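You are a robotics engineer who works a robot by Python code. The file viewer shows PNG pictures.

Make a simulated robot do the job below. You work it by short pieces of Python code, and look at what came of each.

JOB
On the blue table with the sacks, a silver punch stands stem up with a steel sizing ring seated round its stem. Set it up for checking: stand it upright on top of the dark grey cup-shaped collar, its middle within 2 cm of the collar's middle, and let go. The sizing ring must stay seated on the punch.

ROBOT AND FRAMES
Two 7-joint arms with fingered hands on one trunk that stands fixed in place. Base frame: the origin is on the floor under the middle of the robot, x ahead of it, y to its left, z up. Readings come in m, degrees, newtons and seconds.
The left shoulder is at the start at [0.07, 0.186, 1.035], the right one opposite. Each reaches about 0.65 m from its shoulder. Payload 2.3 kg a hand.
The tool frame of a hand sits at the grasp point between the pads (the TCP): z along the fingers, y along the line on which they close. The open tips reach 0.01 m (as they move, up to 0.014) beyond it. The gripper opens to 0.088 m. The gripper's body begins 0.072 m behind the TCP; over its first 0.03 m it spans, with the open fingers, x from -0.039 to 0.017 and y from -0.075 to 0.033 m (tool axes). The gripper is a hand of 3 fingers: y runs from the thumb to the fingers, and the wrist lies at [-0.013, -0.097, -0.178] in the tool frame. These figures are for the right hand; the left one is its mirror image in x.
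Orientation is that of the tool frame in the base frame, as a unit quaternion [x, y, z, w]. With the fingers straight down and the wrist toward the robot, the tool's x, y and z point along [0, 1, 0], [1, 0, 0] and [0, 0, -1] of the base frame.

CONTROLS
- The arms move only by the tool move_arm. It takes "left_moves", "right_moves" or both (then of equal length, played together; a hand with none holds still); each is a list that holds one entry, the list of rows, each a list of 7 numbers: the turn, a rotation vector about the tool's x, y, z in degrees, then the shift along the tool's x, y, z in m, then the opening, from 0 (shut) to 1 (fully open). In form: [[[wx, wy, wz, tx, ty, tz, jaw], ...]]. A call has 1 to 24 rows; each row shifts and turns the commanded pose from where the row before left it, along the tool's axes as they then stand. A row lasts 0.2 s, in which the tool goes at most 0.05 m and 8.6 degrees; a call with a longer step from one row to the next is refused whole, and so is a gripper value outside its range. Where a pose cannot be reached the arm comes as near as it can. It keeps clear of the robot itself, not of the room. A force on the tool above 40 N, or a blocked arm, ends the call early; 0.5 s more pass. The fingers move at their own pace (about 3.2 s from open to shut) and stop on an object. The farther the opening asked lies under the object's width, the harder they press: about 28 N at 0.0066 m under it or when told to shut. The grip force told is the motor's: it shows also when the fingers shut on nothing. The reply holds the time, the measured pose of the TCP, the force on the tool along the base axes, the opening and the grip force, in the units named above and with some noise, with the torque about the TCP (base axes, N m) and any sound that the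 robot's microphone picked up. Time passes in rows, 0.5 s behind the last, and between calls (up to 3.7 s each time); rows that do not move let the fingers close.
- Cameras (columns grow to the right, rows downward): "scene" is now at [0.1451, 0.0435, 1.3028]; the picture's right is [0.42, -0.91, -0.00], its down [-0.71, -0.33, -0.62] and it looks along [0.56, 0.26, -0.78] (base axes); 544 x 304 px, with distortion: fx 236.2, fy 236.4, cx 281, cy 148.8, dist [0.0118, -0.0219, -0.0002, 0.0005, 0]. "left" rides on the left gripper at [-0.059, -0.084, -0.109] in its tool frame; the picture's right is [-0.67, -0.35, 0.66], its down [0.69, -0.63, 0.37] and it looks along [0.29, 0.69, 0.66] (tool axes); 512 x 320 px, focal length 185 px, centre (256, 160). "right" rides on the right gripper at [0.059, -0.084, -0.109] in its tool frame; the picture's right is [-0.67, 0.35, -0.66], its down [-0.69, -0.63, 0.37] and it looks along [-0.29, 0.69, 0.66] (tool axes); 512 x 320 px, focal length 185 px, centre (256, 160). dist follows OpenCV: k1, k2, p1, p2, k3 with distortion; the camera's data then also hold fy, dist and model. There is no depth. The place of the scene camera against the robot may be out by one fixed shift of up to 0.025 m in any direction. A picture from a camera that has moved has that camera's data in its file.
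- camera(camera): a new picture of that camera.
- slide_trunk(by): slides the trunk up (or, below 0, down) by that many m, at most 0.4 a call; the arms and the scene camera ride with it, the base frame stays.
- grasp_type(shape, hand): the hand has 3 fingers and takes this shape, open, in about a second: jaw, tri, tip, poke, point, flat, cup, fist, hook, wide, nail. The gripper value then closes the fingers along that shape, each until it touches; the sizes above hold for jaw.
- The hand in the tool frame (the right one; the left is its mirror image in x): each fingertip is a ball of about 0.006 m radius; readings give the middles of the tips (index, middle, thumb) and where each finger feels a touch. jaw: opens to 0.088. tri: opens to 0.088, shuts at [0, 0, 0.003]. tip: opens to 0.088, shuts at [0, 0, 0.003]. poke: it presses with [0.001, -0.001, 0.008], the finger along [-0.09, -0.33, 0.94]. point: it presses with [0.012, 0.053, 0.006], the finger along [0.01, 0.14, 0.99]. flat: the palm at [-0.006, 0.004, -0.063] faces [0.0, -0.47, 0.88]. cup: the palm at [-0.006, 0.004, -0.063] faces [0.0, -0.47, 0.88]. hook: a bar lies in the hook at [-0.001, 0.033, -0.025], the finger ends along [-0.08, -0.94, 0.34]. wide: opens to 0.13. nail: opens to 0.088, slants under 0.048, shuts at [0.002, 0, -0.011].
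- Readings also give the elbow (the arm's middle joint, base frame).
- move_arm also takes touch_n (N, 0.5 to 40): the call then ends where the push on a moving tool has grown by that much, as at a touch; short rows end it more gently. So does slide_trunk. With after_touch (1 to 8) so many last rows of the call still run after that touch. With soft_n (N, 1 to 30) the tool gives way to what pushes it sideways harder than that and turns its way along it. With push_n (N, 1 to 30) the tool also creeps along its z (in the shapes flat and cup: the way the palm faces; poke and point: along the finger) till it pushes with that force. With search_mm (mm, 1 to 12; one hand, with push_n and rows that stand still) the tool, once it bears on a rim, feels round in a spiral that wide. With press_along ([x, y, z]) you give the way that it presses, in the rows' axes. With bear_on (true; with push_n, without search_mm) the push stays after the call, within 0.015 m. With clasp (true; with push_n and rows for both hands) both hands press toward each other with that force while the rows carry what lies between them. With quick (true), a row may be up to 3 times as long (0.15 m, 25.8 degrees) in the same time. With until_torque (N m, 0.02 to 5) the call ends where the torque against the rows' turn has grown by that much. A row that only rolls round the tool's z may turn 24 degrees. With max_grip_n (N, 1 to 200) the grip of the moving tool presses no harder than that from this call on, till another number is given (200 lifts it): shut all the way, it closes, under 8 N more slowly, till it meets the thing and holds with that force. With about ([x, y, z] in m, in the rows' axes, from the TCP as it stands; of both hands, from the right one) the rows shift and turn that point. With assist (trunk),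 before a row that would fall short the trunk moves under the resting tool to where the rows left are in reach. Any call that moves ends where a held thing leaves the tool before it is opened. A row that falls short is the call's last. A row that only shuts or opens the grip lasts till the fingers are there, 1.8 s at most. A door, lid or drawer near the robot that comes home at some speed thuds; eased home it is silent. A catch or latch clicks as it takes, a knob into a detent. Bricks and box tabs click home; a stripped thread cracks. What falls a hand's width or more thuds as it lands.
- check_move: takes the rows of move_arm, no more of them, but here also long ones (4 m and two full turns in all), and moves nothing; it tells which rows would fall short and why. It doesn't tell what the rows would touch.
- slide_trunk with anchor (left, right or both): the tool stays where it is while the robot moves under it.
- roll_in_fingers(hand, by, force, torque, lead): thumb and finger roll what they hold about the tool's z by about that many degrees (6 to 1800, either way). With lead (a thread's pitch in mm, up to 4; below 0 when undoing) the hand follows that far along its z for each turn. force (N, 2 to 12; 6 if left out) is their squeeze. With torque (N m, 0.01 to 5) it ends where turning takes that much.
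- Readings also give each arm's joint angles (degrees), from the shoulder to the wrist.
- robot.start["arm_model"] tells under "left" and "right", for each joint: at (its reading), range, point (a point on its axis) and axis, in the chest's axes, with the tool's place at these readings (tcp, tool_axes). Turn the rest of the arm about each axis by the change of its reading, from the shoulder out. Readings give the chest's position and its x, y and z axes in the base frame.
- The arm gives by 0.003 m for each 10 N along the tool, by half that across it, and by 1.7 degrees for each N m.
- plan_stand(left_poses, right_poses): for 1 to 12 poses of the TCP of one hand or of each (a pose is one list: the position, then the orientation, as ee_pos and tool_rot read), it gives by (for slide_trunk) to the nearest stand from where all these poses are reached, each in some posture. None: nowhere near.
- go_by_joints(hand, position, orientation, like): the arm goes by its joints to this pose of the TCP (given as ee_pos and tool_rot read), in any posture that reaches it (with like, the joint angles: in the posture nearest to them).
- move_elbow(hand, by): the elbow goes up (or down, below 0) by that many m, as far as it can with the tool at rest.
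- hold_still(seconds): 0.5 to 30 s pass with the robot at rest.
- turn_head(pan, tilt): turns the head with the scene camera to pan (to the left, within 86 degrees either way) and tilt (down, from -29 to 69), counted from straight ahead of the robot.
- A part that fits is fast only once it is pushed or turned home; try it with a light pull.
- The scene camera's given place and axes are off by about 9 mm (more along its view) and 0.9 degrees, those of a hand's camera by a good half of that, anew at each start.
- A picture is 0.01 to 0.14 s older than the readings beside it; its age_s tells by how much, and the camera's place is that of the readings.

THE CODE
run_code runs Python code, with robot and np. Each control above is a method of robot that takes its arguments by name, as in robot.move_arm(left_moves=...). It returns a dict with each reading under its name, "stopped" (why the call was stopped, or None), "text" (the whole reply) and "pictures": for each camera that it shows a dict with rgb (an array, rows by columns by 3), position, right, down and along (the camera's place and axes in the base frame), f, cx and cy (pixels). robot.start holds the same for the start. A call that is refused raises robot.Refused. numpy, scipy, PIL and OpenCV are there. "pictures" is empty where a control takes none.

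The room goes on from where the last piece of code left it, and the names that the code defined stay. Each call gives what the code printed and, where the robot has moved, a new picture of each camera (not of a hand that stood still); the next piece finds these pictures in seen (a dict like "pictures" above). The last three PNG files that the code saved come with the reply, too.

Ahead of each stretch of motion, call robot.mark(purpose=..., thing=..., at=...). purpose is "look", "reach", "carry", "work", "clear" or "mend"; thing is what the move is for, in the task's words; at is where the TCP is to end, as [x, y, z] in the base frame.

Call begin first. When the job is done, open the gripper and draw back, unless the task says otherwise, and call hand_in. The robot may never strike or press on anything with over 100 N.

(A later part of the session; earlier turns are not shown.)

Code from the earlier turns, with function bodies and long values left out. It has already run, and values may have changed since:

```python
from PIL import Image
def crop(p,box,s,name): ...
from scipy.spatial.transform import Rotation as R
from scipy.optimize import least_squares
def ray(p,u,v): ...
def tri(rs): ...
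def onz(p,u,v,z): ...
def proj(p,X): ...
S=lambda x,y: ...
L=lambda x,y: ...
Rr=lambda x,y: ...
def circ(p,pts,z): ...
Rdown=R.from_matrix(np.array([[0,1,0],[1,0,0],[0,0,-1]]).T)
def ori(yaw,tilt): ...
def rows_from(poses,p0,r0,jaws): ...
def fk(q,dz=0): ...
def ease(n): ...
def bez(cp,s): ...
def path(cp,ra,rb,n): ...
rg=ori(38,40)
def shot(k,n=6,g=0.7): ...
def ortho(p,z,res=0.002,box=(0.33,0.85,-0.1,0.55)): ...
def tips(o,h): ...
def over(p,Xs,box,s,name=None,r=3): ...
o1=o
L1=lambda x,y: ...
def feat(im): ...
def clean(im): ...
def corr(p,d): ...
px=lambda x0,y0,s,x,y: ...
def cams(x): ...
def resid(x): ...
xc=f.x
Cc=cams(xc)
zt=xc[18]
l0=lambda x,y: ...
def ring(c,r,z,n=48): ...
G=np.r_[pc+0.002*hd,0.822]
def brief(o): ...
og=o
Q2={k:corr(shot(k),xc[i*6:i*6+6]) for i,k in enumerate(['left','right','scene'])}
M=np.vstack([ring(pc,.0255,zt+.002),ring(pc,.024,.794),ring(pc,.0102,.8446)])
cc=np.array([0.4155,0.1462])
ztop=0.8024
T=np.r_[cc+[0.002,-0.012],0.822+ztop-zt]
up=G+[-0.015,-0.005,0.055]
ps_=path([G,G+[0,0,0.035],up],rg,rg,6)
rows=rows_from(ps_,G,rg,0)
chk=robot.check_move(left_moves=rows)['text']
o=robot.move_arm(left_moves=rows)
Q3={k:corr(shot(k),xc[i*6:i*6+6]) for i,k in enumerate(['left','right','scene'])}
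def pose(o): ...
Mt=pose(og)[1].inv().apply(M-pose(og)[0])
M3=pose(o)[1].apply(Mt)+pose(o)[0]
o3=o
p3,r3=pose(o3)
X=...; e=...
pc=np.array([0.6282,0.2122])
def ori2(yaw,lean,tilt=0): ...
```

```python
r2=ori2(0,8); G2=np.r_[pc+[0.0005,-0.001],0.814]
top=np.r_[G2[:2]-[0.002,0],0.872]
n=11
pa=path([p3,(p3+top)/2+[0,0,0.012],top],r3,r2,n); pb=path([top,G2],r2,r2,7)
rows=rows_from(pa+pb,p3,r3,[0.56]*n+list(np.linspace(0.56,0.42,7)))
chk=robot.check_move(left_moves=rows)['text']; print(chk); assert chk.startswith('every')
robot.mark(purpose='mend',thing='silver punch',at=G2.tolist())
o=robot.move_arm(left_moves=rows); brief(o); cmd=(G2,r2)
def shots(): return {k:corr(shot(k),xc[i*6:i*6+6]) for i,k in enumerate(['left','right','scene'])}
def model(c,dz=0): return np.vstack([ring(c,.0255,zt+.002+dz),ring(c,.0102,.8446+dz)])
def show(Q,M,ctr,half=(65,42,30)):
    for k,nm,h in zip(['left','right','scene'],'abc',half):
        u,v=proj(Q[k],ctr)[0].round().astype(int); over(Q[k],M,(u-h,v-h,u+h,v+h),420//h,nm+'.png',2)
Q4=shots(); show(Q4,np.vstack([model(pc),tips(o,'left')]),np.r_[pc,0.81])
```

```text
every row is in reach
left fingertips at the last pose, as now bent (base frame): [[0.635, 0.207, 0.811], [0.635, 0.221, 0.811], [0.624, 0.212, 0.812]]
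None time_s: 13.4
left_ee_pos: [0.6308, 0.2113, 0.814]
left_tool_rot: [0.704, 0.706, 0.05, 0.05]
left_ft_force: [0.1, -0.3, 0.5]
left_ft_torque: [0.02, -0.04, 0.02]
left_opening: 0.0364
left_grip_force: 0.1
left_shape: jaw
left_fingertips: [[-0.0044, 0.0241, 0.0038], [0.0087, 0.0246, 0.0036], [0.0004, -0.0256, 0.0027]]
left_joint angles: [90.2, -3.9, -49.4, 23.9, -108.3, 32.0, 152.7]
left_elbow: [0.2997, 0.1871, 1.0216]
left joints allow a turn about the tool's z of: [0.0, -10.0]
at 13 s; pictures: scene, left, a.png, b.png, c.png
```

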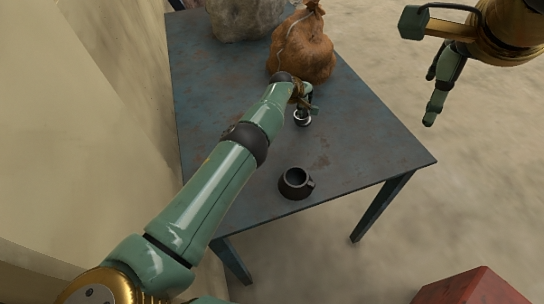

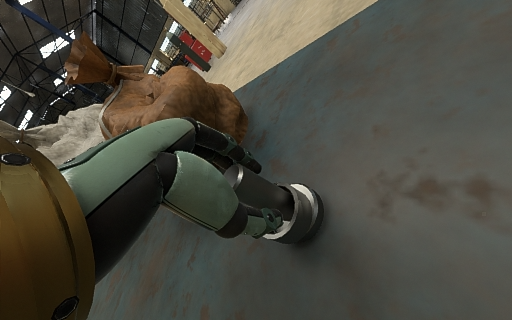

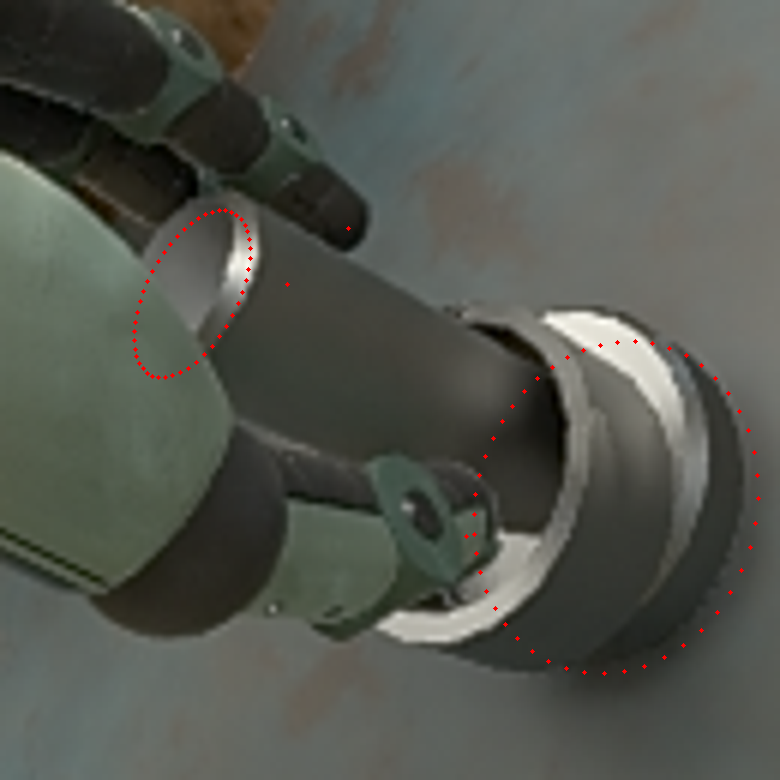

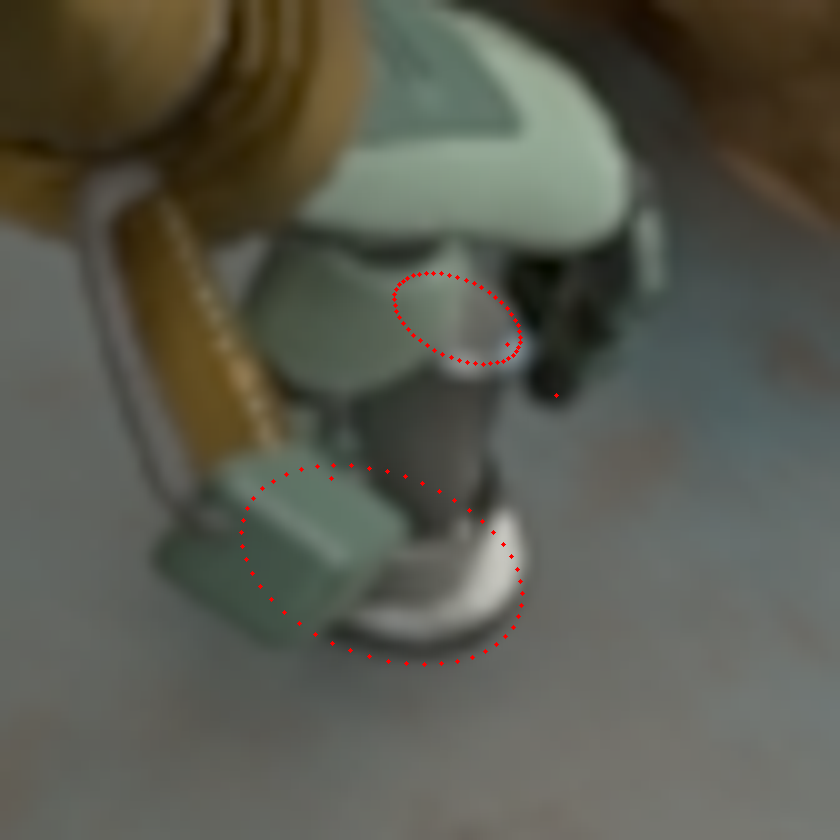

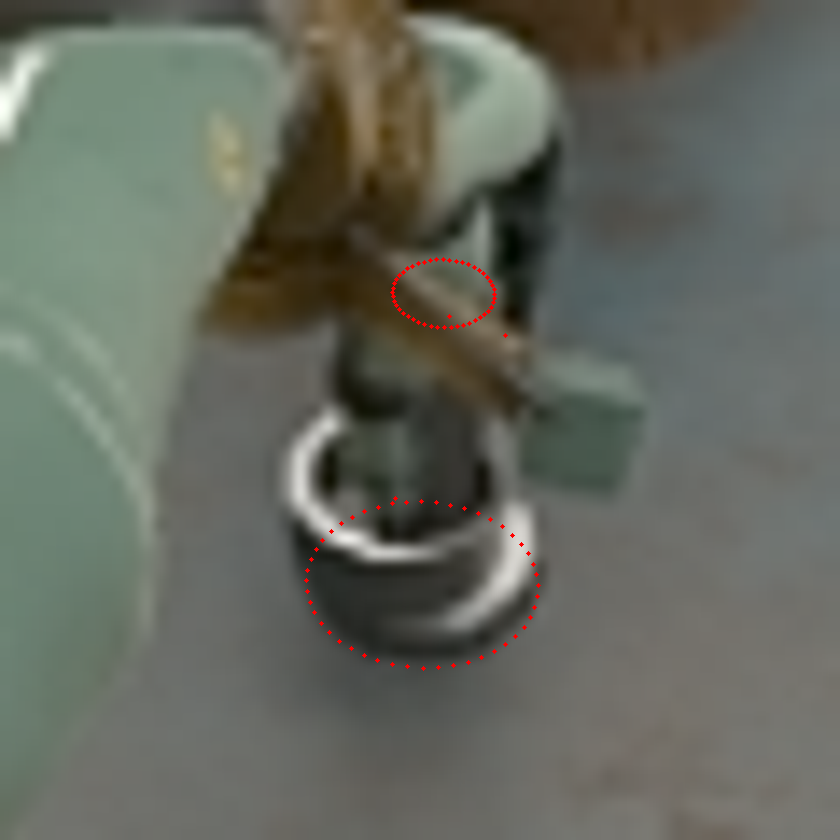

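```python
o4=o; p4,r4=pose(o4)
u,v=proj(Q4['left'],np.r_[pc,0.81])[0].round().astype(int); A=lambda x,y:px(u-65,v-65,6,x,y)
print('cam in tool',r4.inv().apply(Q4['left']['position']-p4).round(4), r3.inv().apply(Q3['left']['position']-p3).round(4), pose(og)[1].inv().apply(Q2['left']['position']-pose(og)[0]).round(4),pose(o1)[1].inv().apply(Cc['L1']['position']-pose(o1)[0]).round(4))
def circr(p,pts,z,r):
    X=np.array([onz(p,*q,z)[:2] for q in pts]); f=least_squares(lambda c:np.linalg.norm(X-c,axis=1)-r,pc); return f.x.round(4),np.abs(f.fun).max().round(4)
for dz in [-0.002,0,0.002]:
    print(dz,'base',circr(Q4['left'],[A(*q) for q in [(690,350),(730,400),(745,470),(730,555),(680,625),(610,662)]],zt+.002+dz,.0258),
    'top',circr(Q4['left'],[A(*q) for q in [(205,200),(232,215),(235,245),(222,290),(197,330),(160,230)]],.8446+dz,.0102),
    'ring',circr(Q4['left'],[A(*q) for q in [(490,305),(550,328),(585,390),(590,460),(565,550),(500,620),(430,646),(385,632)]],.794+dz,.024))
u,v=proj(Q4['right'],np.r_[pc,0.81])[0].round().astype(int)
print('idx tip from right',onz(Q4['right'],*px(u-42,v-42,10,552,385),tips(o4,'left')[0,2]),tips(o4,'left')[0])
```

```text
cam in tool [-0.0563 -0.0831 -0.1084] [-0.057  -0.0838 -0.1084] [-0.058  -0.0832 -0.1074] [-0.0571 -0.0832 -0.1067]
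-0.002 base (array([0.6319, 0.2132]), np.float64(0.0006)) top (array([0.6351, 0.2151]), np.float64(0.0004)) ring (array([0.6282, 0.2186]), np.float64(0.0002))
0 base (array([0.6309, 0.2127]), np.float64(0.0004)) top (array([0.6321, 0.2136]), np.float64(0.0001)) ring (array([0.627 , 0.2179]), np.float64(0.0003))
0.002 base (array([0.6299, 0.2122]), np.float64(0.0002)) top (array([0.629 , 0.2122]), np.float64(0.0003)) ring (array([0.6258, 0.2171]), np.float64(0.0008))
idx tip from right [0.65635232 0.20915276 0.81364024] [0.6552074  0.2069688  0.81364024]
at 13 s; pictures: none, as the robot has not moved
```

```python
robot.mark(purpose='mend',thing='silver punch',at=G2.tolist())
o=robot.move_arm(left_moves=[[[0,0,0,0,0,0,0]]*2],max_grip_n=200); brief(o); o5=o
Q5=shots(); show(Q5,np.vstack([model(pc),tips(o,'left')]),np.r_[pc,0.81])
```

```text
None time_s: 15.6
left_ee_pos: [0.6309, 0.2121, 0.8147]
left_tool_rot: [0.704, 0.706, 0.05, 0.05]
left_ft_force: [2.1, -0.2, 0.0]
left_mean force: [0.53, -0.16, 0.13]
left_ft_torque: [-0.03, 0.09, 0.0]
left_opening: 0.0134
left_grip_force: 19.5
left_shape: jaw
left_fingertips: [[-0.0004, 0.0108, 0.0027], [0.01, 0.009, 0.003], [0.0, -0.021, 0.0026]]
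left_touch: [[-0.0003, 0.008, 0.0034], [0.0082, 0.0061, 0.0016], [0.0015, -0.0163, 0.0034]]
left_joint angles: [90.3, -3.8, -49.3, 24.1, -108.2, 32.0, 152.5]
left_elbow: [0.2997, 0.1871, 1.0216]
left joints allow a turn about the tool's z of: [0.0, -10.0]
at 16 s; pictures: scene, left, a.png, b.png, c.png
```

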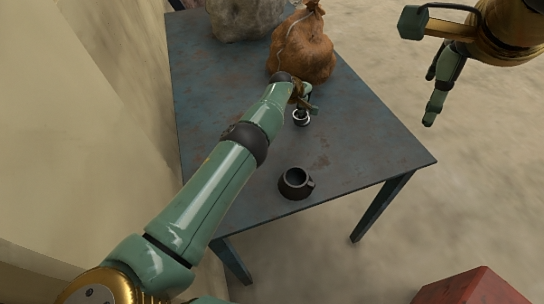

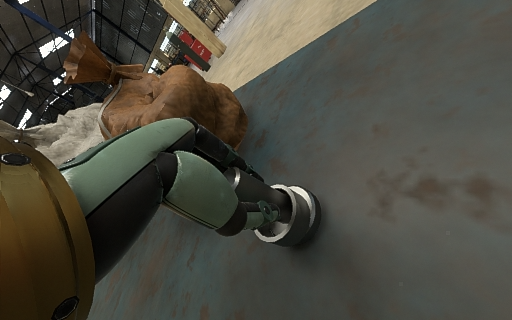

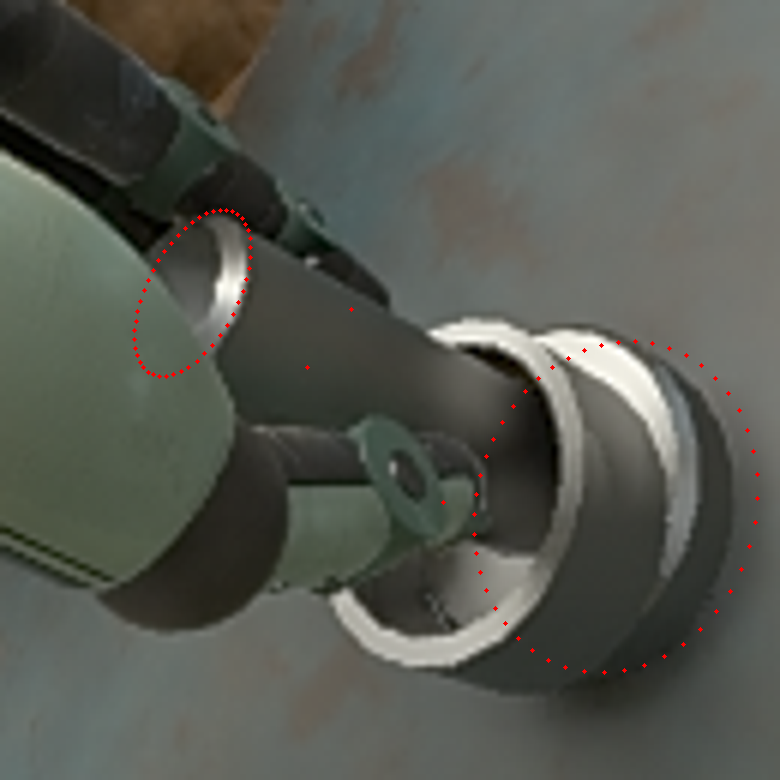

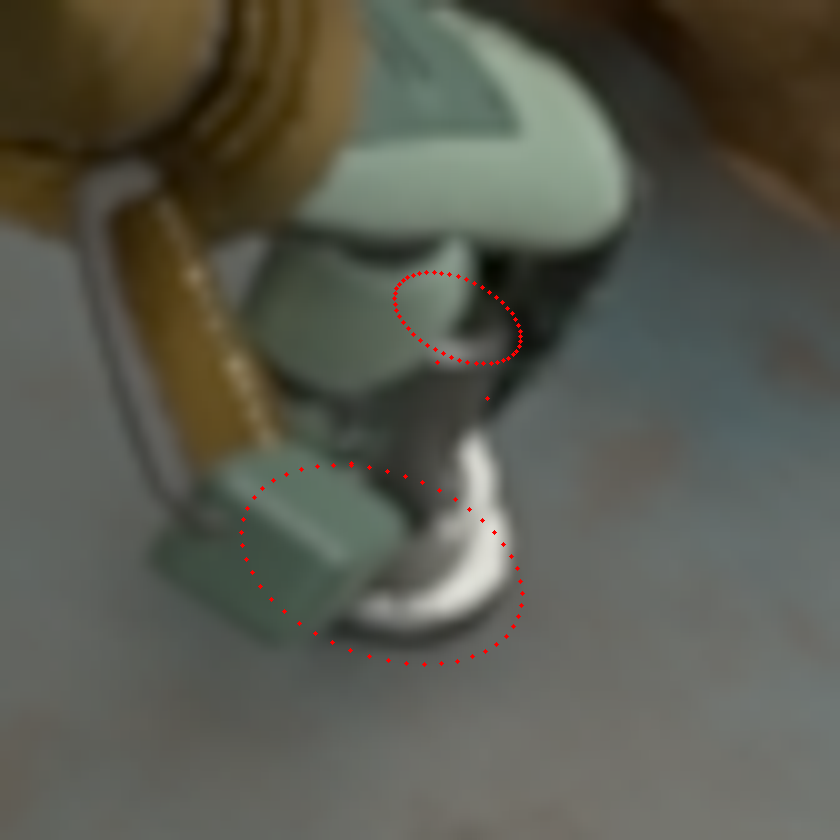

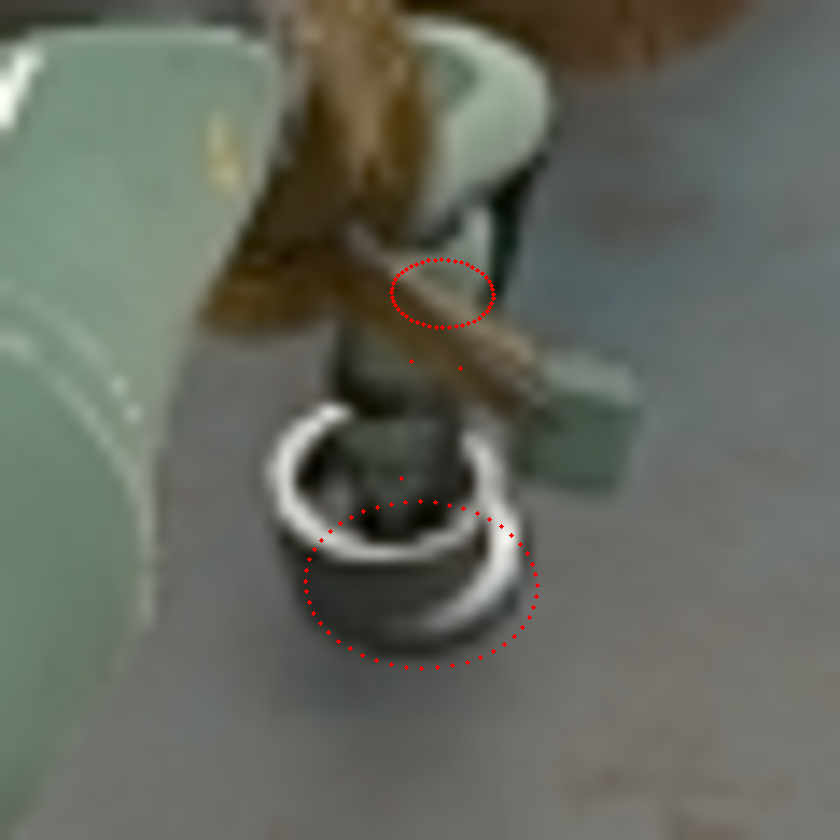

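```python
robot.mark(purpose='carry',thing='silver punch',at=[0.42,0.132,0.857])
tg=G2+[-0.001,0,0.006]
rows=rows_from(path([G2,tg],r2,r2,3)+[(tg,r2)]*4,G2,r2,0)
o=robot.move_arm(left_moves=rows); brief(o); o6=o; cmd=(tg,r2)
Q6=shots(); show(Q6,np.vstack([model(pc+[-0.001,0],0.006),tips(o,'left')]),np.r_[pc+[-0.001,0],0.816])
```

```text
None time_s: 17.1
left_ee_pos: [0.6316, 0.2128, 0.8175]
left_tool_rot: [0.704, 0.706, 0.05, 0.05]
left_ft_force: [0.6, 0.3, -6.3]
left_mean force: [-0.07, 0.22, -5.56]
left_ft_torque: [-0.03, -0.02, 0.02]
left_opening: 0.0108
left_grip_force: 27.6
left_shape: jaw
left_fingertips: [[-0.0059, 0.0078, 0.0031], [0.0078, 0.0116, 0.0045], [0.0047, -0.0194, 0.0021]]
left_touch: [[-0.0043, 0.0056, 0.0035], [0.0083, 0.0081, 0.0029], [0.0063, -0.0158, 0.0024]]
left_joint angles: [92.3, -5.1, -47.8, 28.2, -106.9, 31.4, 149.1]
left_elbow: [0.3012, 0.1809, 1.0292]
left joints allow a turn about the tool's z of: [0.0, -10.0]
at 17 s; pictures: scene, left, a.png, b.png, c.png
```

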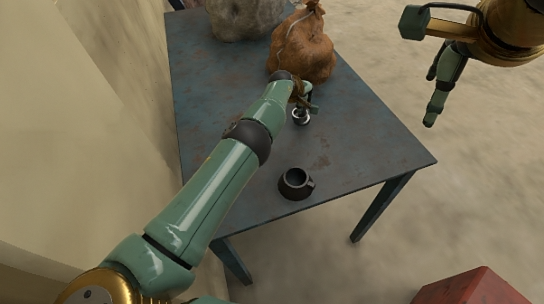

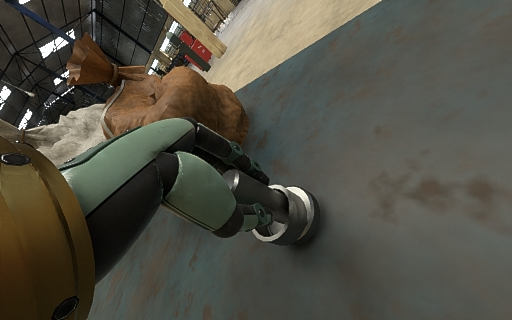

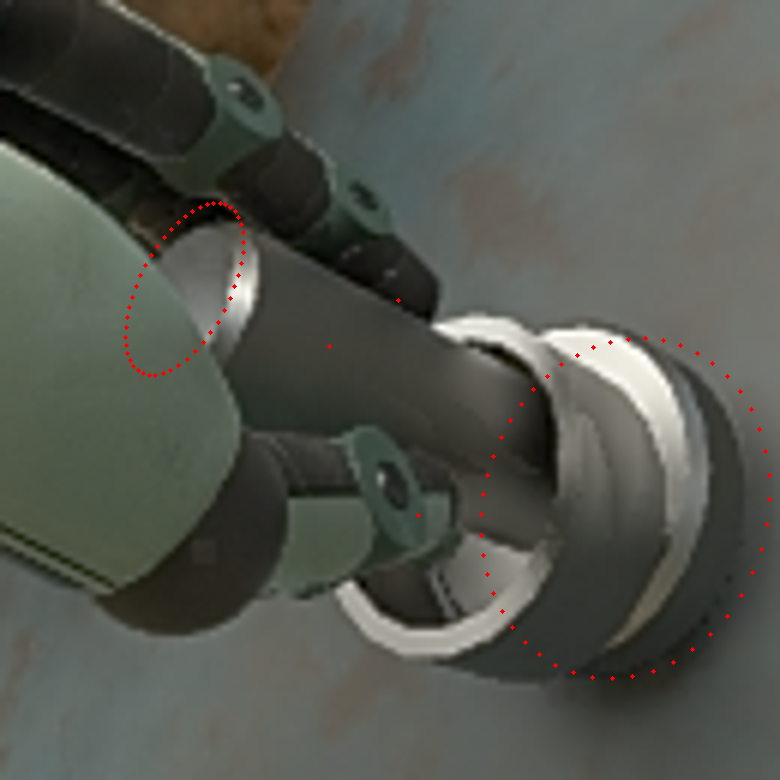

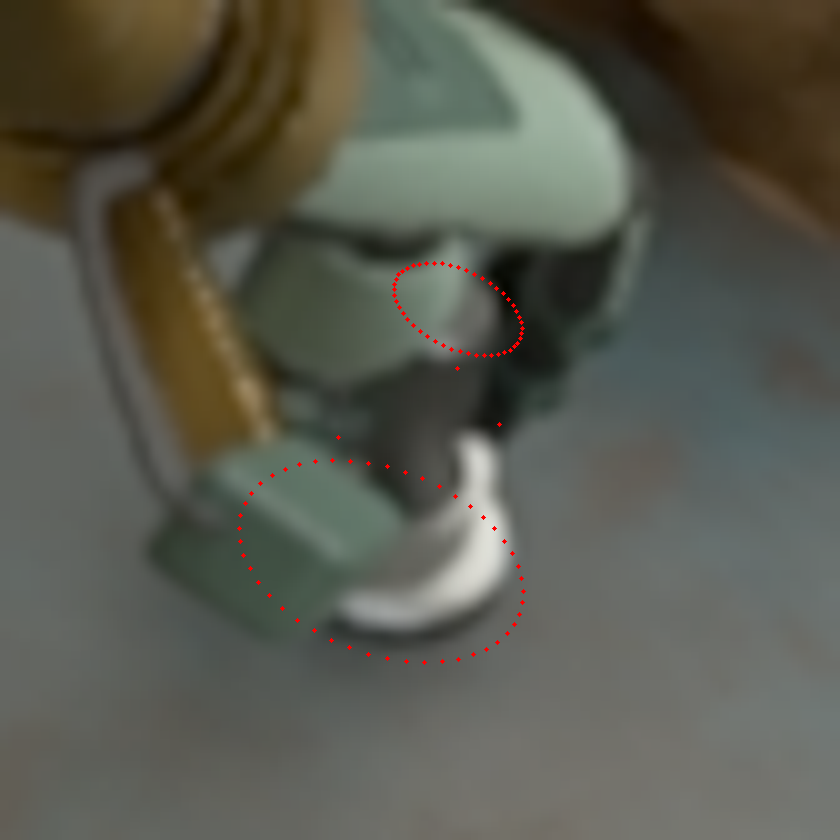

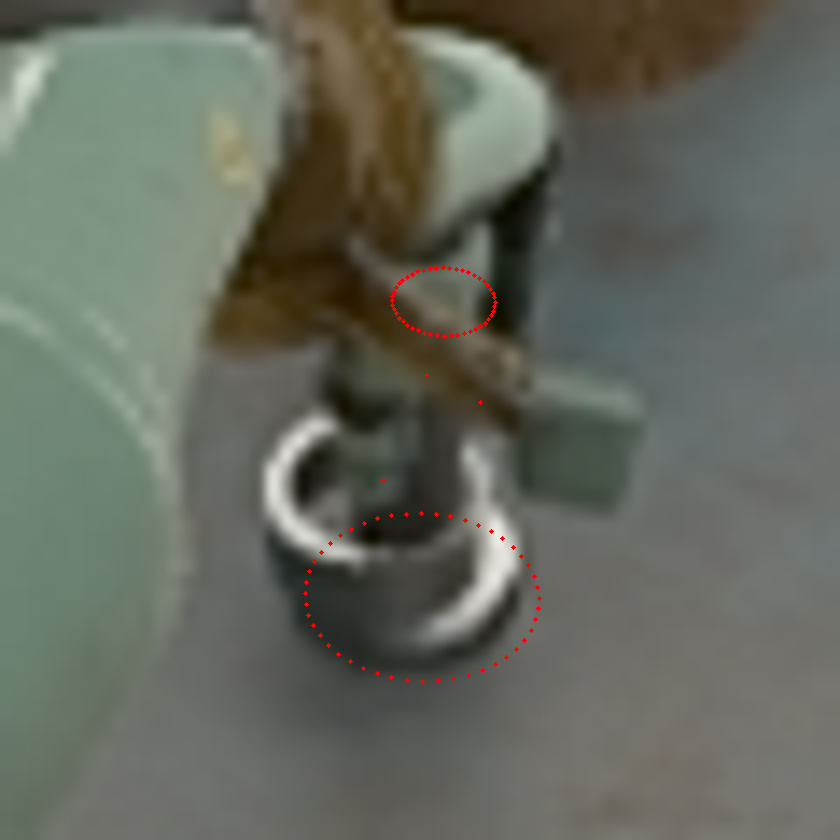

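```python
for i in range(3):
    o=robot.hold_still(seconds=0.5); print(o['time_s'],o['left_ee_pos'],o.get('left_mean force'),o['left_opening'],o['left_grip_force'],o['left_fingertips'])
o7=o
Q7=shots(); show(Q7,np.vstack([model(pc+[-0.001,0],0.006),tips(o,'left')]),np.r_[pc+[-0.001,0],0.816])
```

```text
17.6 [0.6316, 0.2127, 0.8176] [-0.09, 0.1, -5.42] 0.0108 28.0 [[-0.006, 0.0082, 0.0027], [0.0081, 0.0108, 0.0033], [0.003, -0.019, 0.002]]
18.1 [0.6316, 0.2127, 0.8176] [-0.26, -0.31, -5.46] 0.0109 28.1 [[-0.006, 0.0082, 0.0027], [0.0079, 0.0095, 0.0033], [-0.0007, -0.0197, 0.0022]]
18.6 [0.6316, 0.2127, 0.8176] [-0.13, 0.2, -5.57] 0.0109 27.5 [[-0.006, 0.0082, 0.0027], [0.0083, 0.0097, 0.0029], [-0.0027, -0.0188, 0.0019]]
at 19 s; pictures: scene, a.png, b.png, c.png
```

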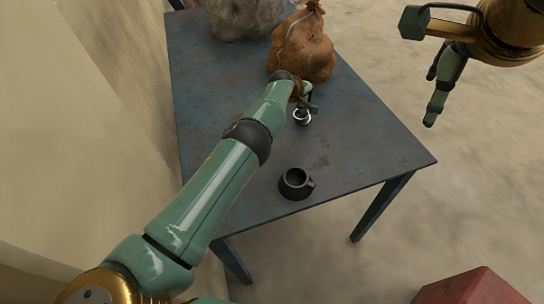

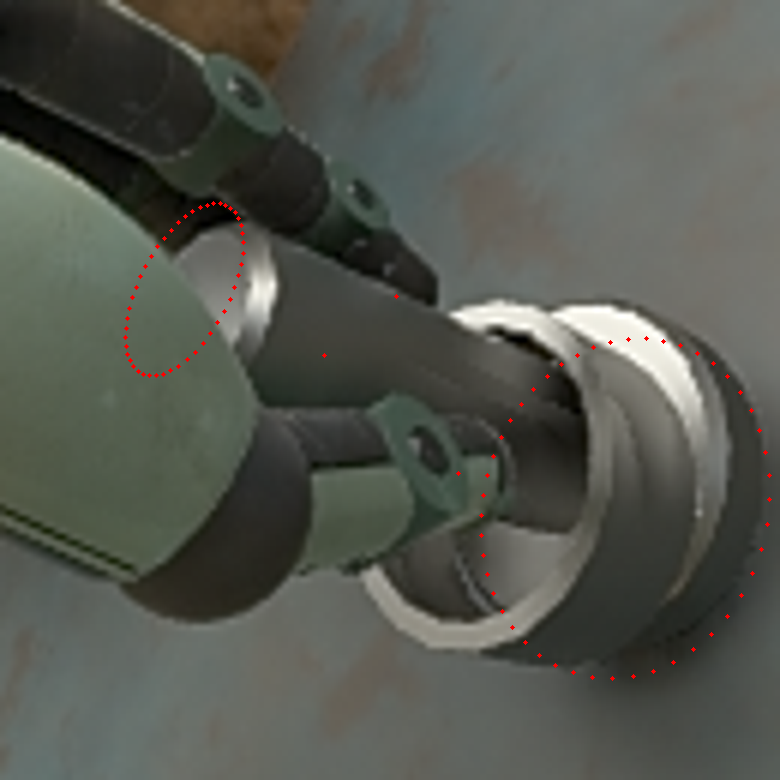

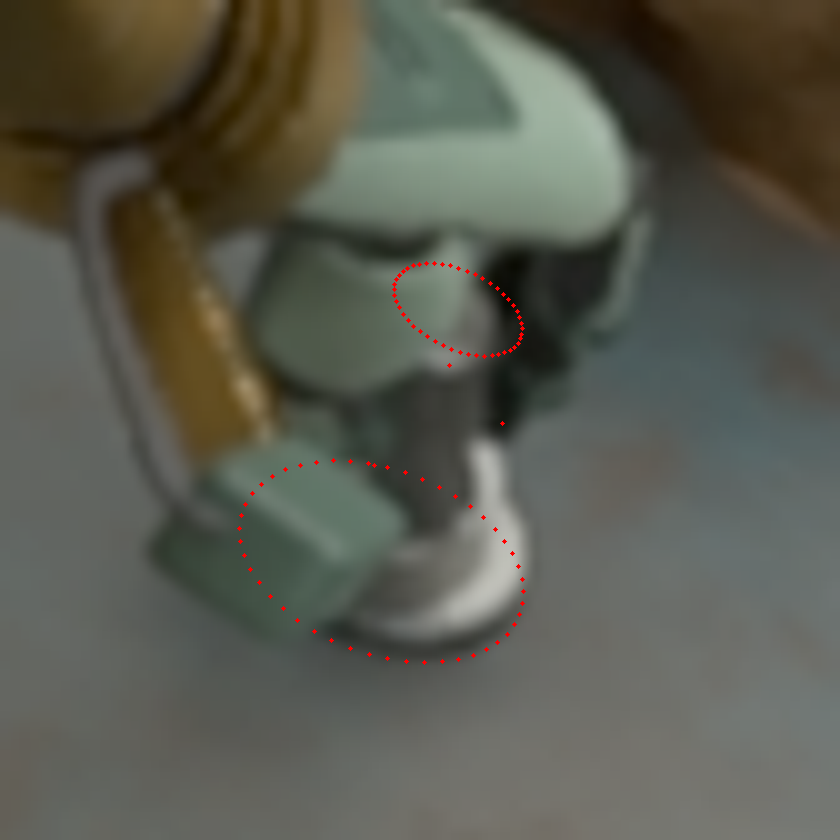

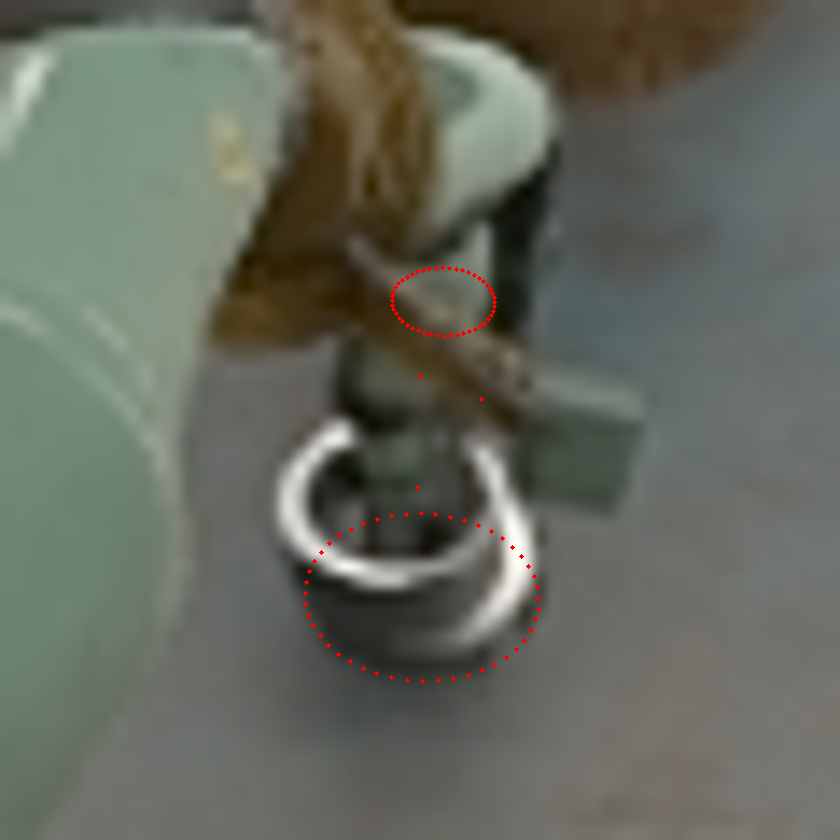

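```python
for i in range(4):
    o=robot.hold_still(seconds=0.5); print(o['time_s'],o['left_ee_pos'],o.get('left_mean force'),o['left_opening'],o['left_grip_force'],o['left_fingertips'],o.get('left_touch'))
o8=o
Q8=shots(); show(Q8,np.vstack([model(pc+[-0.001,0],0.006),tips(o,'left')]),np.r_[pc+[-0.001,0],0.816])
```

```text
19.1 [0.6316, 0.2127, 0.8176] [0.35, 0.25, -5.6] 0.0109 27.5 [[-0.006, 0.0082, 0.0027], [0.0083, 0.0097, 0.0029], [-0.0027, -0.0188, 0.0019]] [[-0.0044, 0.0056, 0.0041], [0.0066, 0.0059, 0.0027], [-0.001, -0.0162, 0.0026]]
19.7 [0.6316, 0.2127, 0.8176] [-0.18, 0.2, -5.48] 0.0109 27.8 [[-0.006, 0.0082, 0.0027], [0.0083, 0.0097, 0.0029], [-0.0027, -0.0188, 0.0019]] [[-0.0053, 0.0068, 0.0029], [0.0063, 0.0062, 0.0034], [-0.0014, -0.0162, 0.0037]]
20.2 [0.6316, 0.2127, 0.8175] [0.15, 0.33, -5.75] 0.0109 27.4 [[-0.006, 0.0082, 0.0027], [0.0083, 0.0097, 0.0029], [-0.0027, -0.0188, 0.0019]] [[-0.0049, 0.0061, 0.003], [0.007, 0.0062, 0.0025], [-0.0011, -0.0162, 0.0034]]
20.7 [0.6316, 0.2127, 0.8175] [-0.18, -0.1, -5.76] 0.0107 28.0 [[-0.006, 0.0082, 0.0027], [0.0099, 0.0087, 0.0033], [-0.0013, -0.0188, 0.0016]] [[-0.005, 0.0062, 0.0028], [0.009, 0.0061, 0.0027], [0.0003, -0.0159, 0.0028]]
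at 21 s; pictures: scene, a.png, b.png, c.png
```

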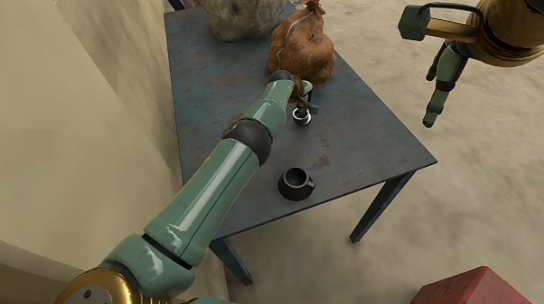

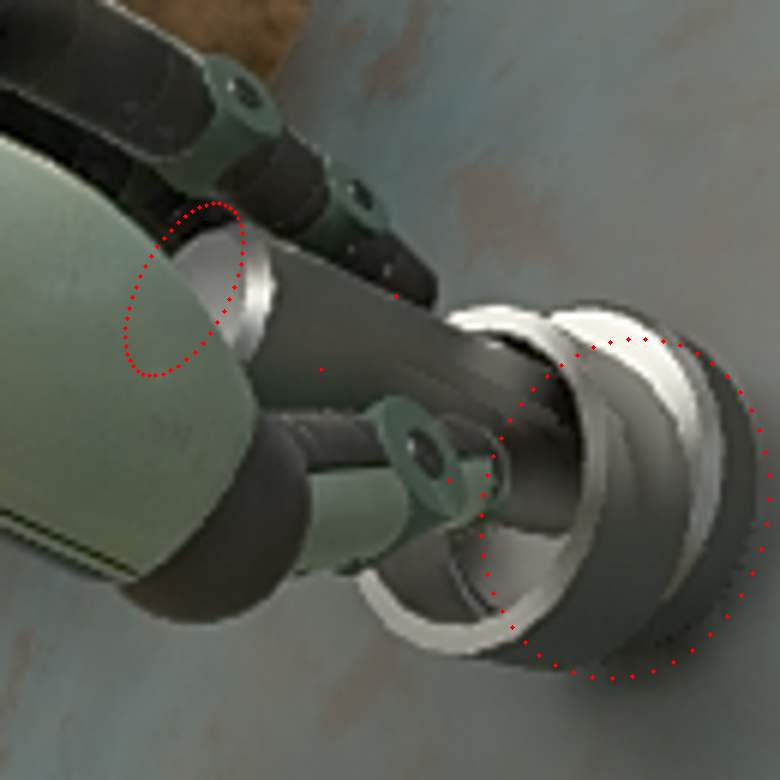

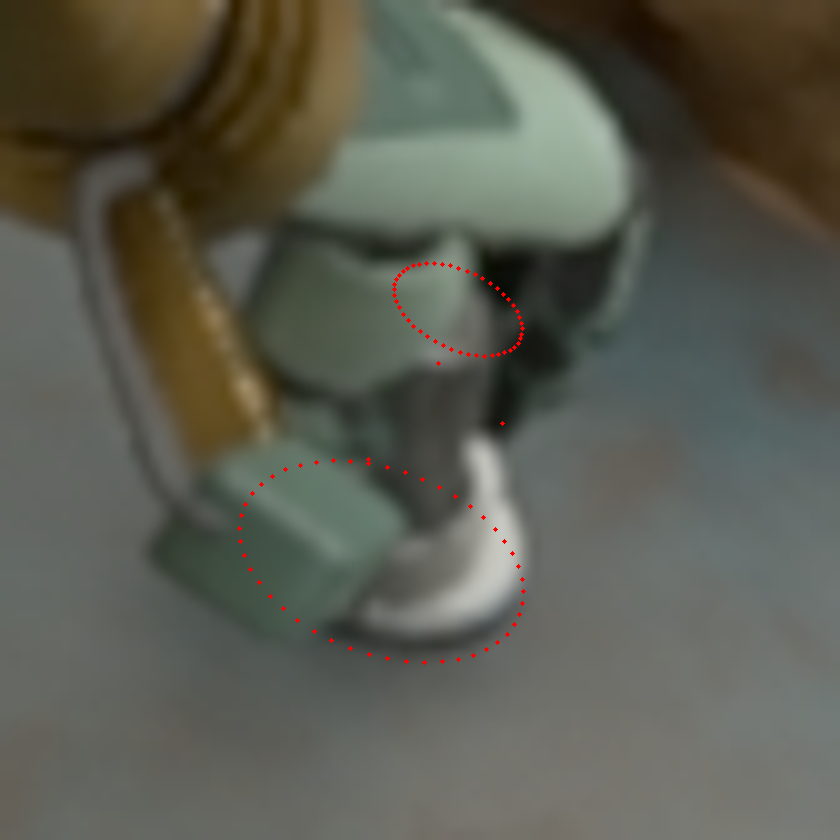

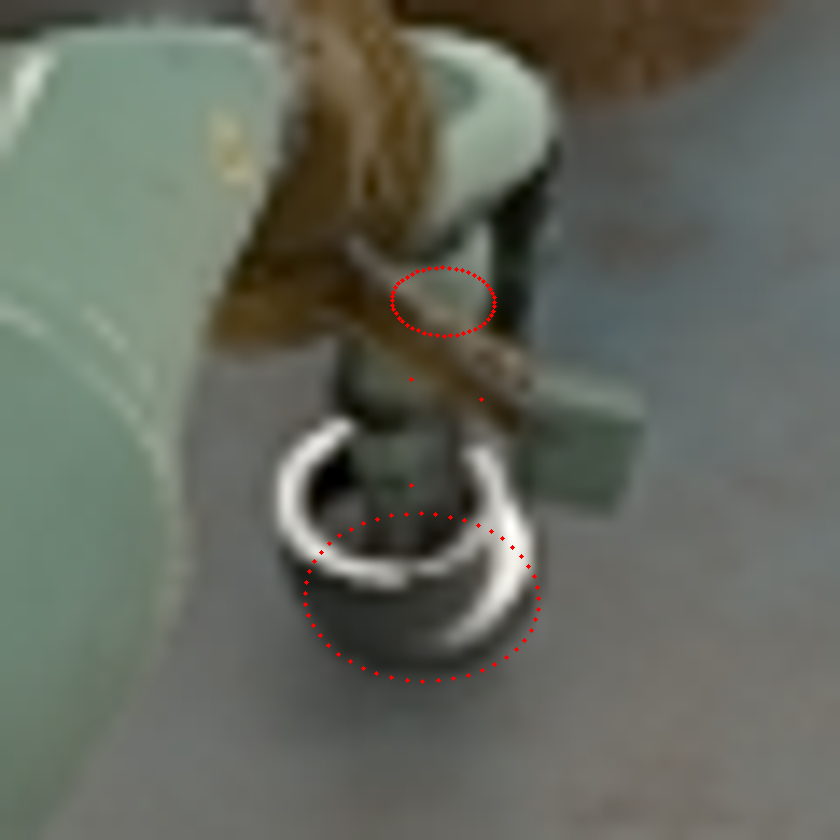

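```python
FE={'bb':(.0258,.002),'bt':(.0240,.0145),'top':(.0102,.0847)}
def axis_of(x): return R.from_rotvec(np.radians([x[3],x[4],0]))
def presid(x,obs,FE=FE):
    Rm=axis_of(x); a=Rm.apply([0,0,1]); r=[]
    for cam,ft,pp in obs:
        for uv in pp:
            if ft=='sil':
                o_,d=ray(cam,*uv); n=np.cross(d,a); n/=np.linalg.norm(n)
                r.append((abs((x[:3]-o_)@n)-.012)*cam['f']/np.linalg.norm(x[:3]+.05*a-o_))
            else:
                c=proj(cam,Rm.apply(ring([0,0],*FE[ft],180))+x[:3]); i=np.linalg.norm(c-uv,axis=1).argmin()
                t=c[(i+1)%180]-c[i-1]; t/=np.linalg.norm(t); e=uv-c[i]; r.append(t[0]*e[1]-t[1]*e[0])
    return np.array(r)
def mk(Q,ctr,d,half=(65,42,30)):
    obs=[]
    for k,h in zip(['left','right','scene'],half):
        u,v=proj(Q[k],ctr)[0].round().astype(int)
        for ft,pp in d.get(k,{}).items(): obs.append((Q[k],ft,[px(u-h,v-h,420//h,*q) for q in pp]))
    return obs
def pfit(obs,x0):
    f=least_squares(presid,x0,args=(obs,),x_scale=[.001]*3+[1,1],loss='soft_l1'); print(f.x.round(4),'rms',np.sqrt(np.mean(f.fun**2)).round(2),'sd',(0.5*np.sqrt(np.diag(np.linalg.inv(f.jac.T@f.jac)))).round(4)); return f.x
ob4=mk(Q4,np.r_[pc,0.81],{'left':{'bb':[(690,350),(730,400),(745,470),(730,555),(680,625),(610,662)],'top':[(205,200),(232,215),(235,245),(222,290),(197,330),(160,230)],'sil':[(270,208),(350,252),(440,303)],'bt':[(575,312),(630,335),(668,390),(683,450)]},
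  'right':{'bb':[(522,595),(485,642),(420,660),(360,650)]},'scene':{'bb':[(538,580),(505,635),(430,666),(360,652),(320,615)]}})
x4=pfit(ob4,np.r_[pc,zt,0,0])
ob8=mk(Q8,np.r_[pc+[-0.001,0],0.816],{'left':{'sil':[(285,243),(350,274),(440,316)],'top':[(205,235),(240,240),(250,280),(243,315),(228,340)],'bb':[(700,352),(740,400),(756,465),(745,545),(700,620),(640,660)],'bt':[(590,309),(650,335),(690,400),(700,470)]},
  'right':{'bb':[(520,595),(480,640),(420,655),(360,645)]},'scene':{'bb':[(535,590),(500,648),(430,677),(360,665),(320,625)]}})
x8=pfit(ob8,np.r_[pc,zt,0,0])
def pm(x): return axis_of(x).apply(np.vstack([ring([0,0],*v) for v in FE.values()]))+x[:3]
show(Q8,pm(x8),np.r_[pc+[-0.001,0],0.816])
```

```text
[ 0.6304  0.213   0.7601 -0.1092  0.9377] rms 0.5 sd [5.000e-04 3.000e-04 1.000e-03 4.266e-01 7.373e-01]
[ 0.6317  0.2137  0.7638 -0.5382 -3.677 ] rms 0.43 sd [8.0000e-04 3.0000e-04 1.8000e-03 6.5970e-01 1.0874e+00]
at 21 s; pictures: a.png, b.png, c.png
```

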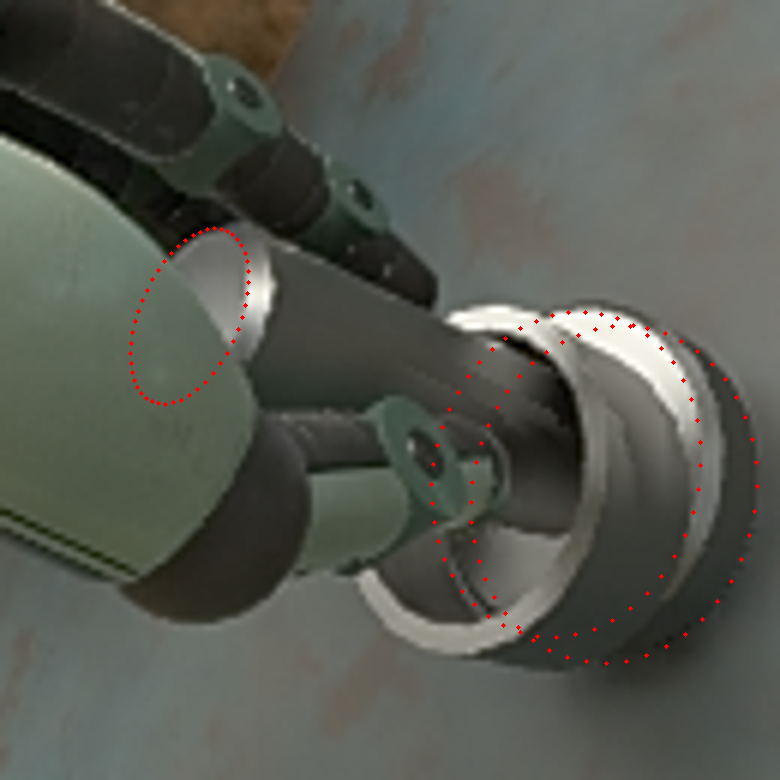

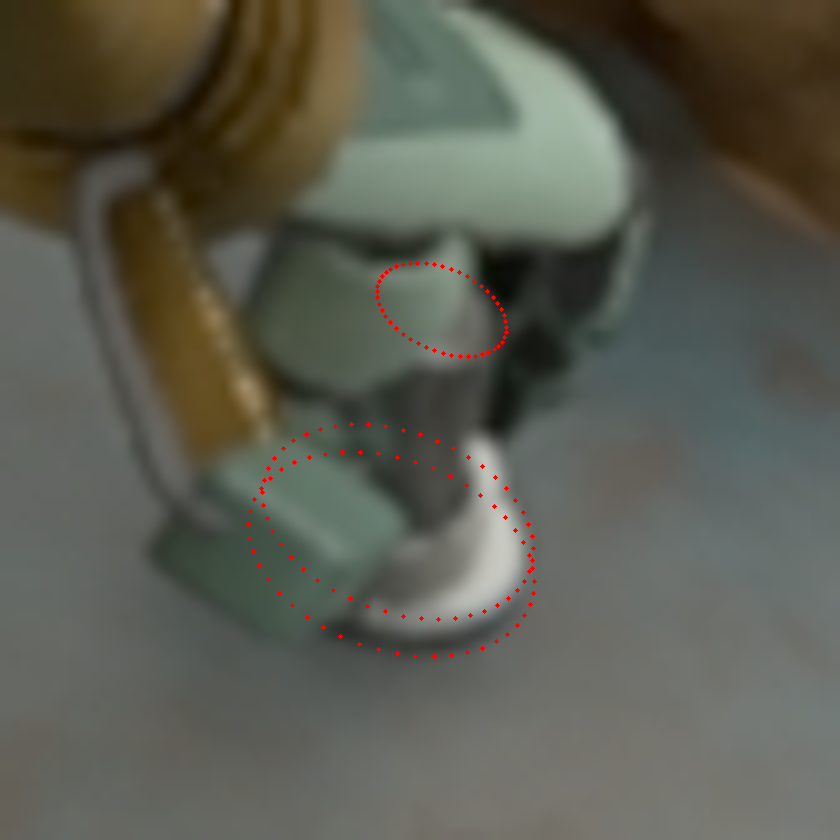

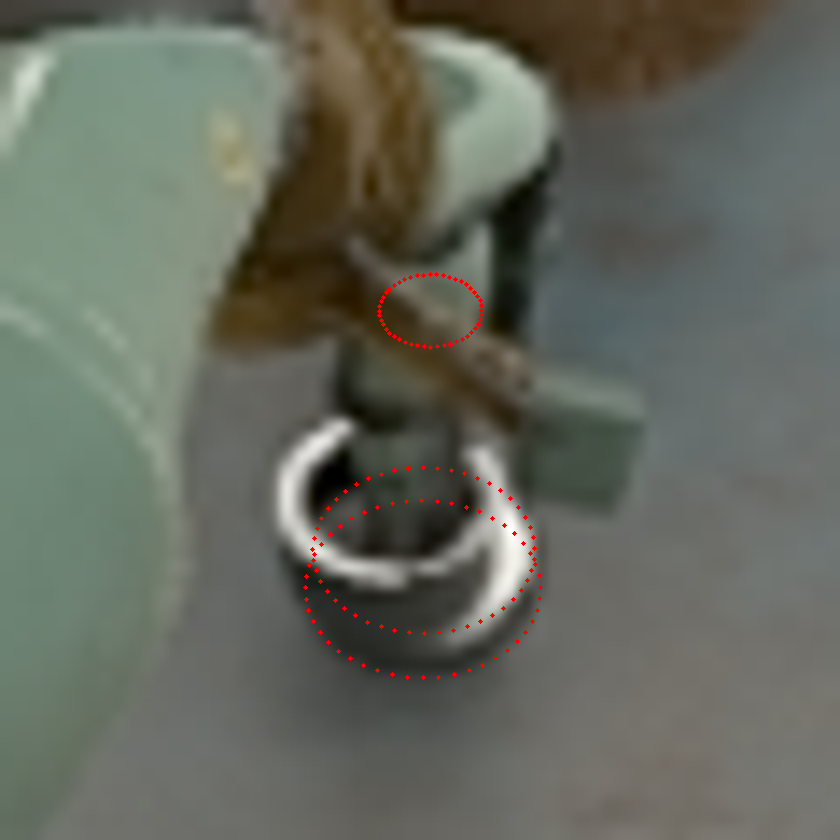

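```python
p8,r8=pose(o8); bt=r8.inv().apply(x8[:3]-p8); print(bt)
rp=ori2(0,3.5)
tgt=cc+np.array([-0.003,0.0113])
T=np.r_[tgt,ztop]-rp.apply(bt)
hov=T+[0,0,0.016]
a=cmd[0]
ps_=path([a,a+[-0.01,0,0.075],(a+hov)/2+[0,0,0.05],hov+[0.01,0,0.025],hov],r2,rp,20)
rows=rows_from(ps_,a,r2,0)
print(np.array([p for p,r in ps_]).round(3))
chk=robot.check_move(left_moves=rows_from(ps_+[(T-[0,0,0.004],rp),(T+[0,0,0.05],rp),(T+[0,0.05,0.1],rp)],a,r2,0))['text']; print(chk); assert chk.startswith('every')
robot.mark(purpose='carry',thing='silver punch',at=T.tolist())
o=robot.move_arm(left_moves=rows); brief(o); o9=o; cmd=(hov,rp)
Q9=shots(); p9,r9=pose(o9)
Mc=np.vstack([ring(cc,.025,ztop),ring(cc,.0307,ztop),ring(cc,.0454,zt)])
c9=np.r_[cc+[0,0.005],0.84]; H9=(84,42,35)
show(Q9,np.vstack([r9.apply(r8.inv().apply(pm(x8)-p8))+p9,Mc]),c9,H9)
```

```text
[ 0.00096105 -0.0074969   0.05322281]
[[0.627 0.211 0.822]
 [0.626 0.211 0.827]
 [0.624 0.211 0.835]
 [0.62  0.21  0.845]
 [0.612 0.208 0.855]
 [0.601 0.205 0.865]
 [0.586 0.201 0.874]
 [0.567 0.196 0.881]
 [0.545 0.19  0.887]
 [0.522 0.184 0.89 ]
 [0.499 0.178 0.891]
 [0.478 0.172 0.891]
 [0.459 0.167 0.889]
 [0.444 0.163 0.887]
 [0.433 0.16  0.884]
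 [0.425 0.158 0.88 ]
 [0.42  0.157 0.877]
 [0.418 0.157 0.874]
 [0.417 0.157 0.873]
 [0.417 0.157 0.872]]
every row is in reach
left fingertips at the last pose, as now bent (base frame): [[0.426, 0.201, 0.952], [0.427, 0.217, 0.952], [0.399, 0.206, 0.951]]
None time_s: 25.9
left_ee_pos: [0.4179, 0.1575, 0.8712]
left_tool_rot: [0.706, 0.708, 0.023, 0.024]
left_ft_force: [-0.1, -0.5, -5.8]
left_ft_torque: [-0.06, -0.01, 0.01]
left_opening: 0.0107
left_grip_force: 27.7
left_shape: jaw
left_fingertips: [[-0.006, 0.0082, 0.0027], [0.0113, 0.0102, 0.0032], [0.0, -0.0178, 0.0019]]
left_touch: [[-0.0039, 0.0058, 0.0031], [0.01, 0.0069, 0.0032], [0.0002, -0.0152, 0.0025]]
left_joint angles: [146.5, 24.4, 21.1, 127.9, -126.8, -34.3, 114.3]
left_elbow: [0.205, 0.274, 1.199]
left joints allow a turn about the tool's z of: [200.0, -160.0]
at 26 s; pictures: scene, left, a.png, b.png, c.png
```

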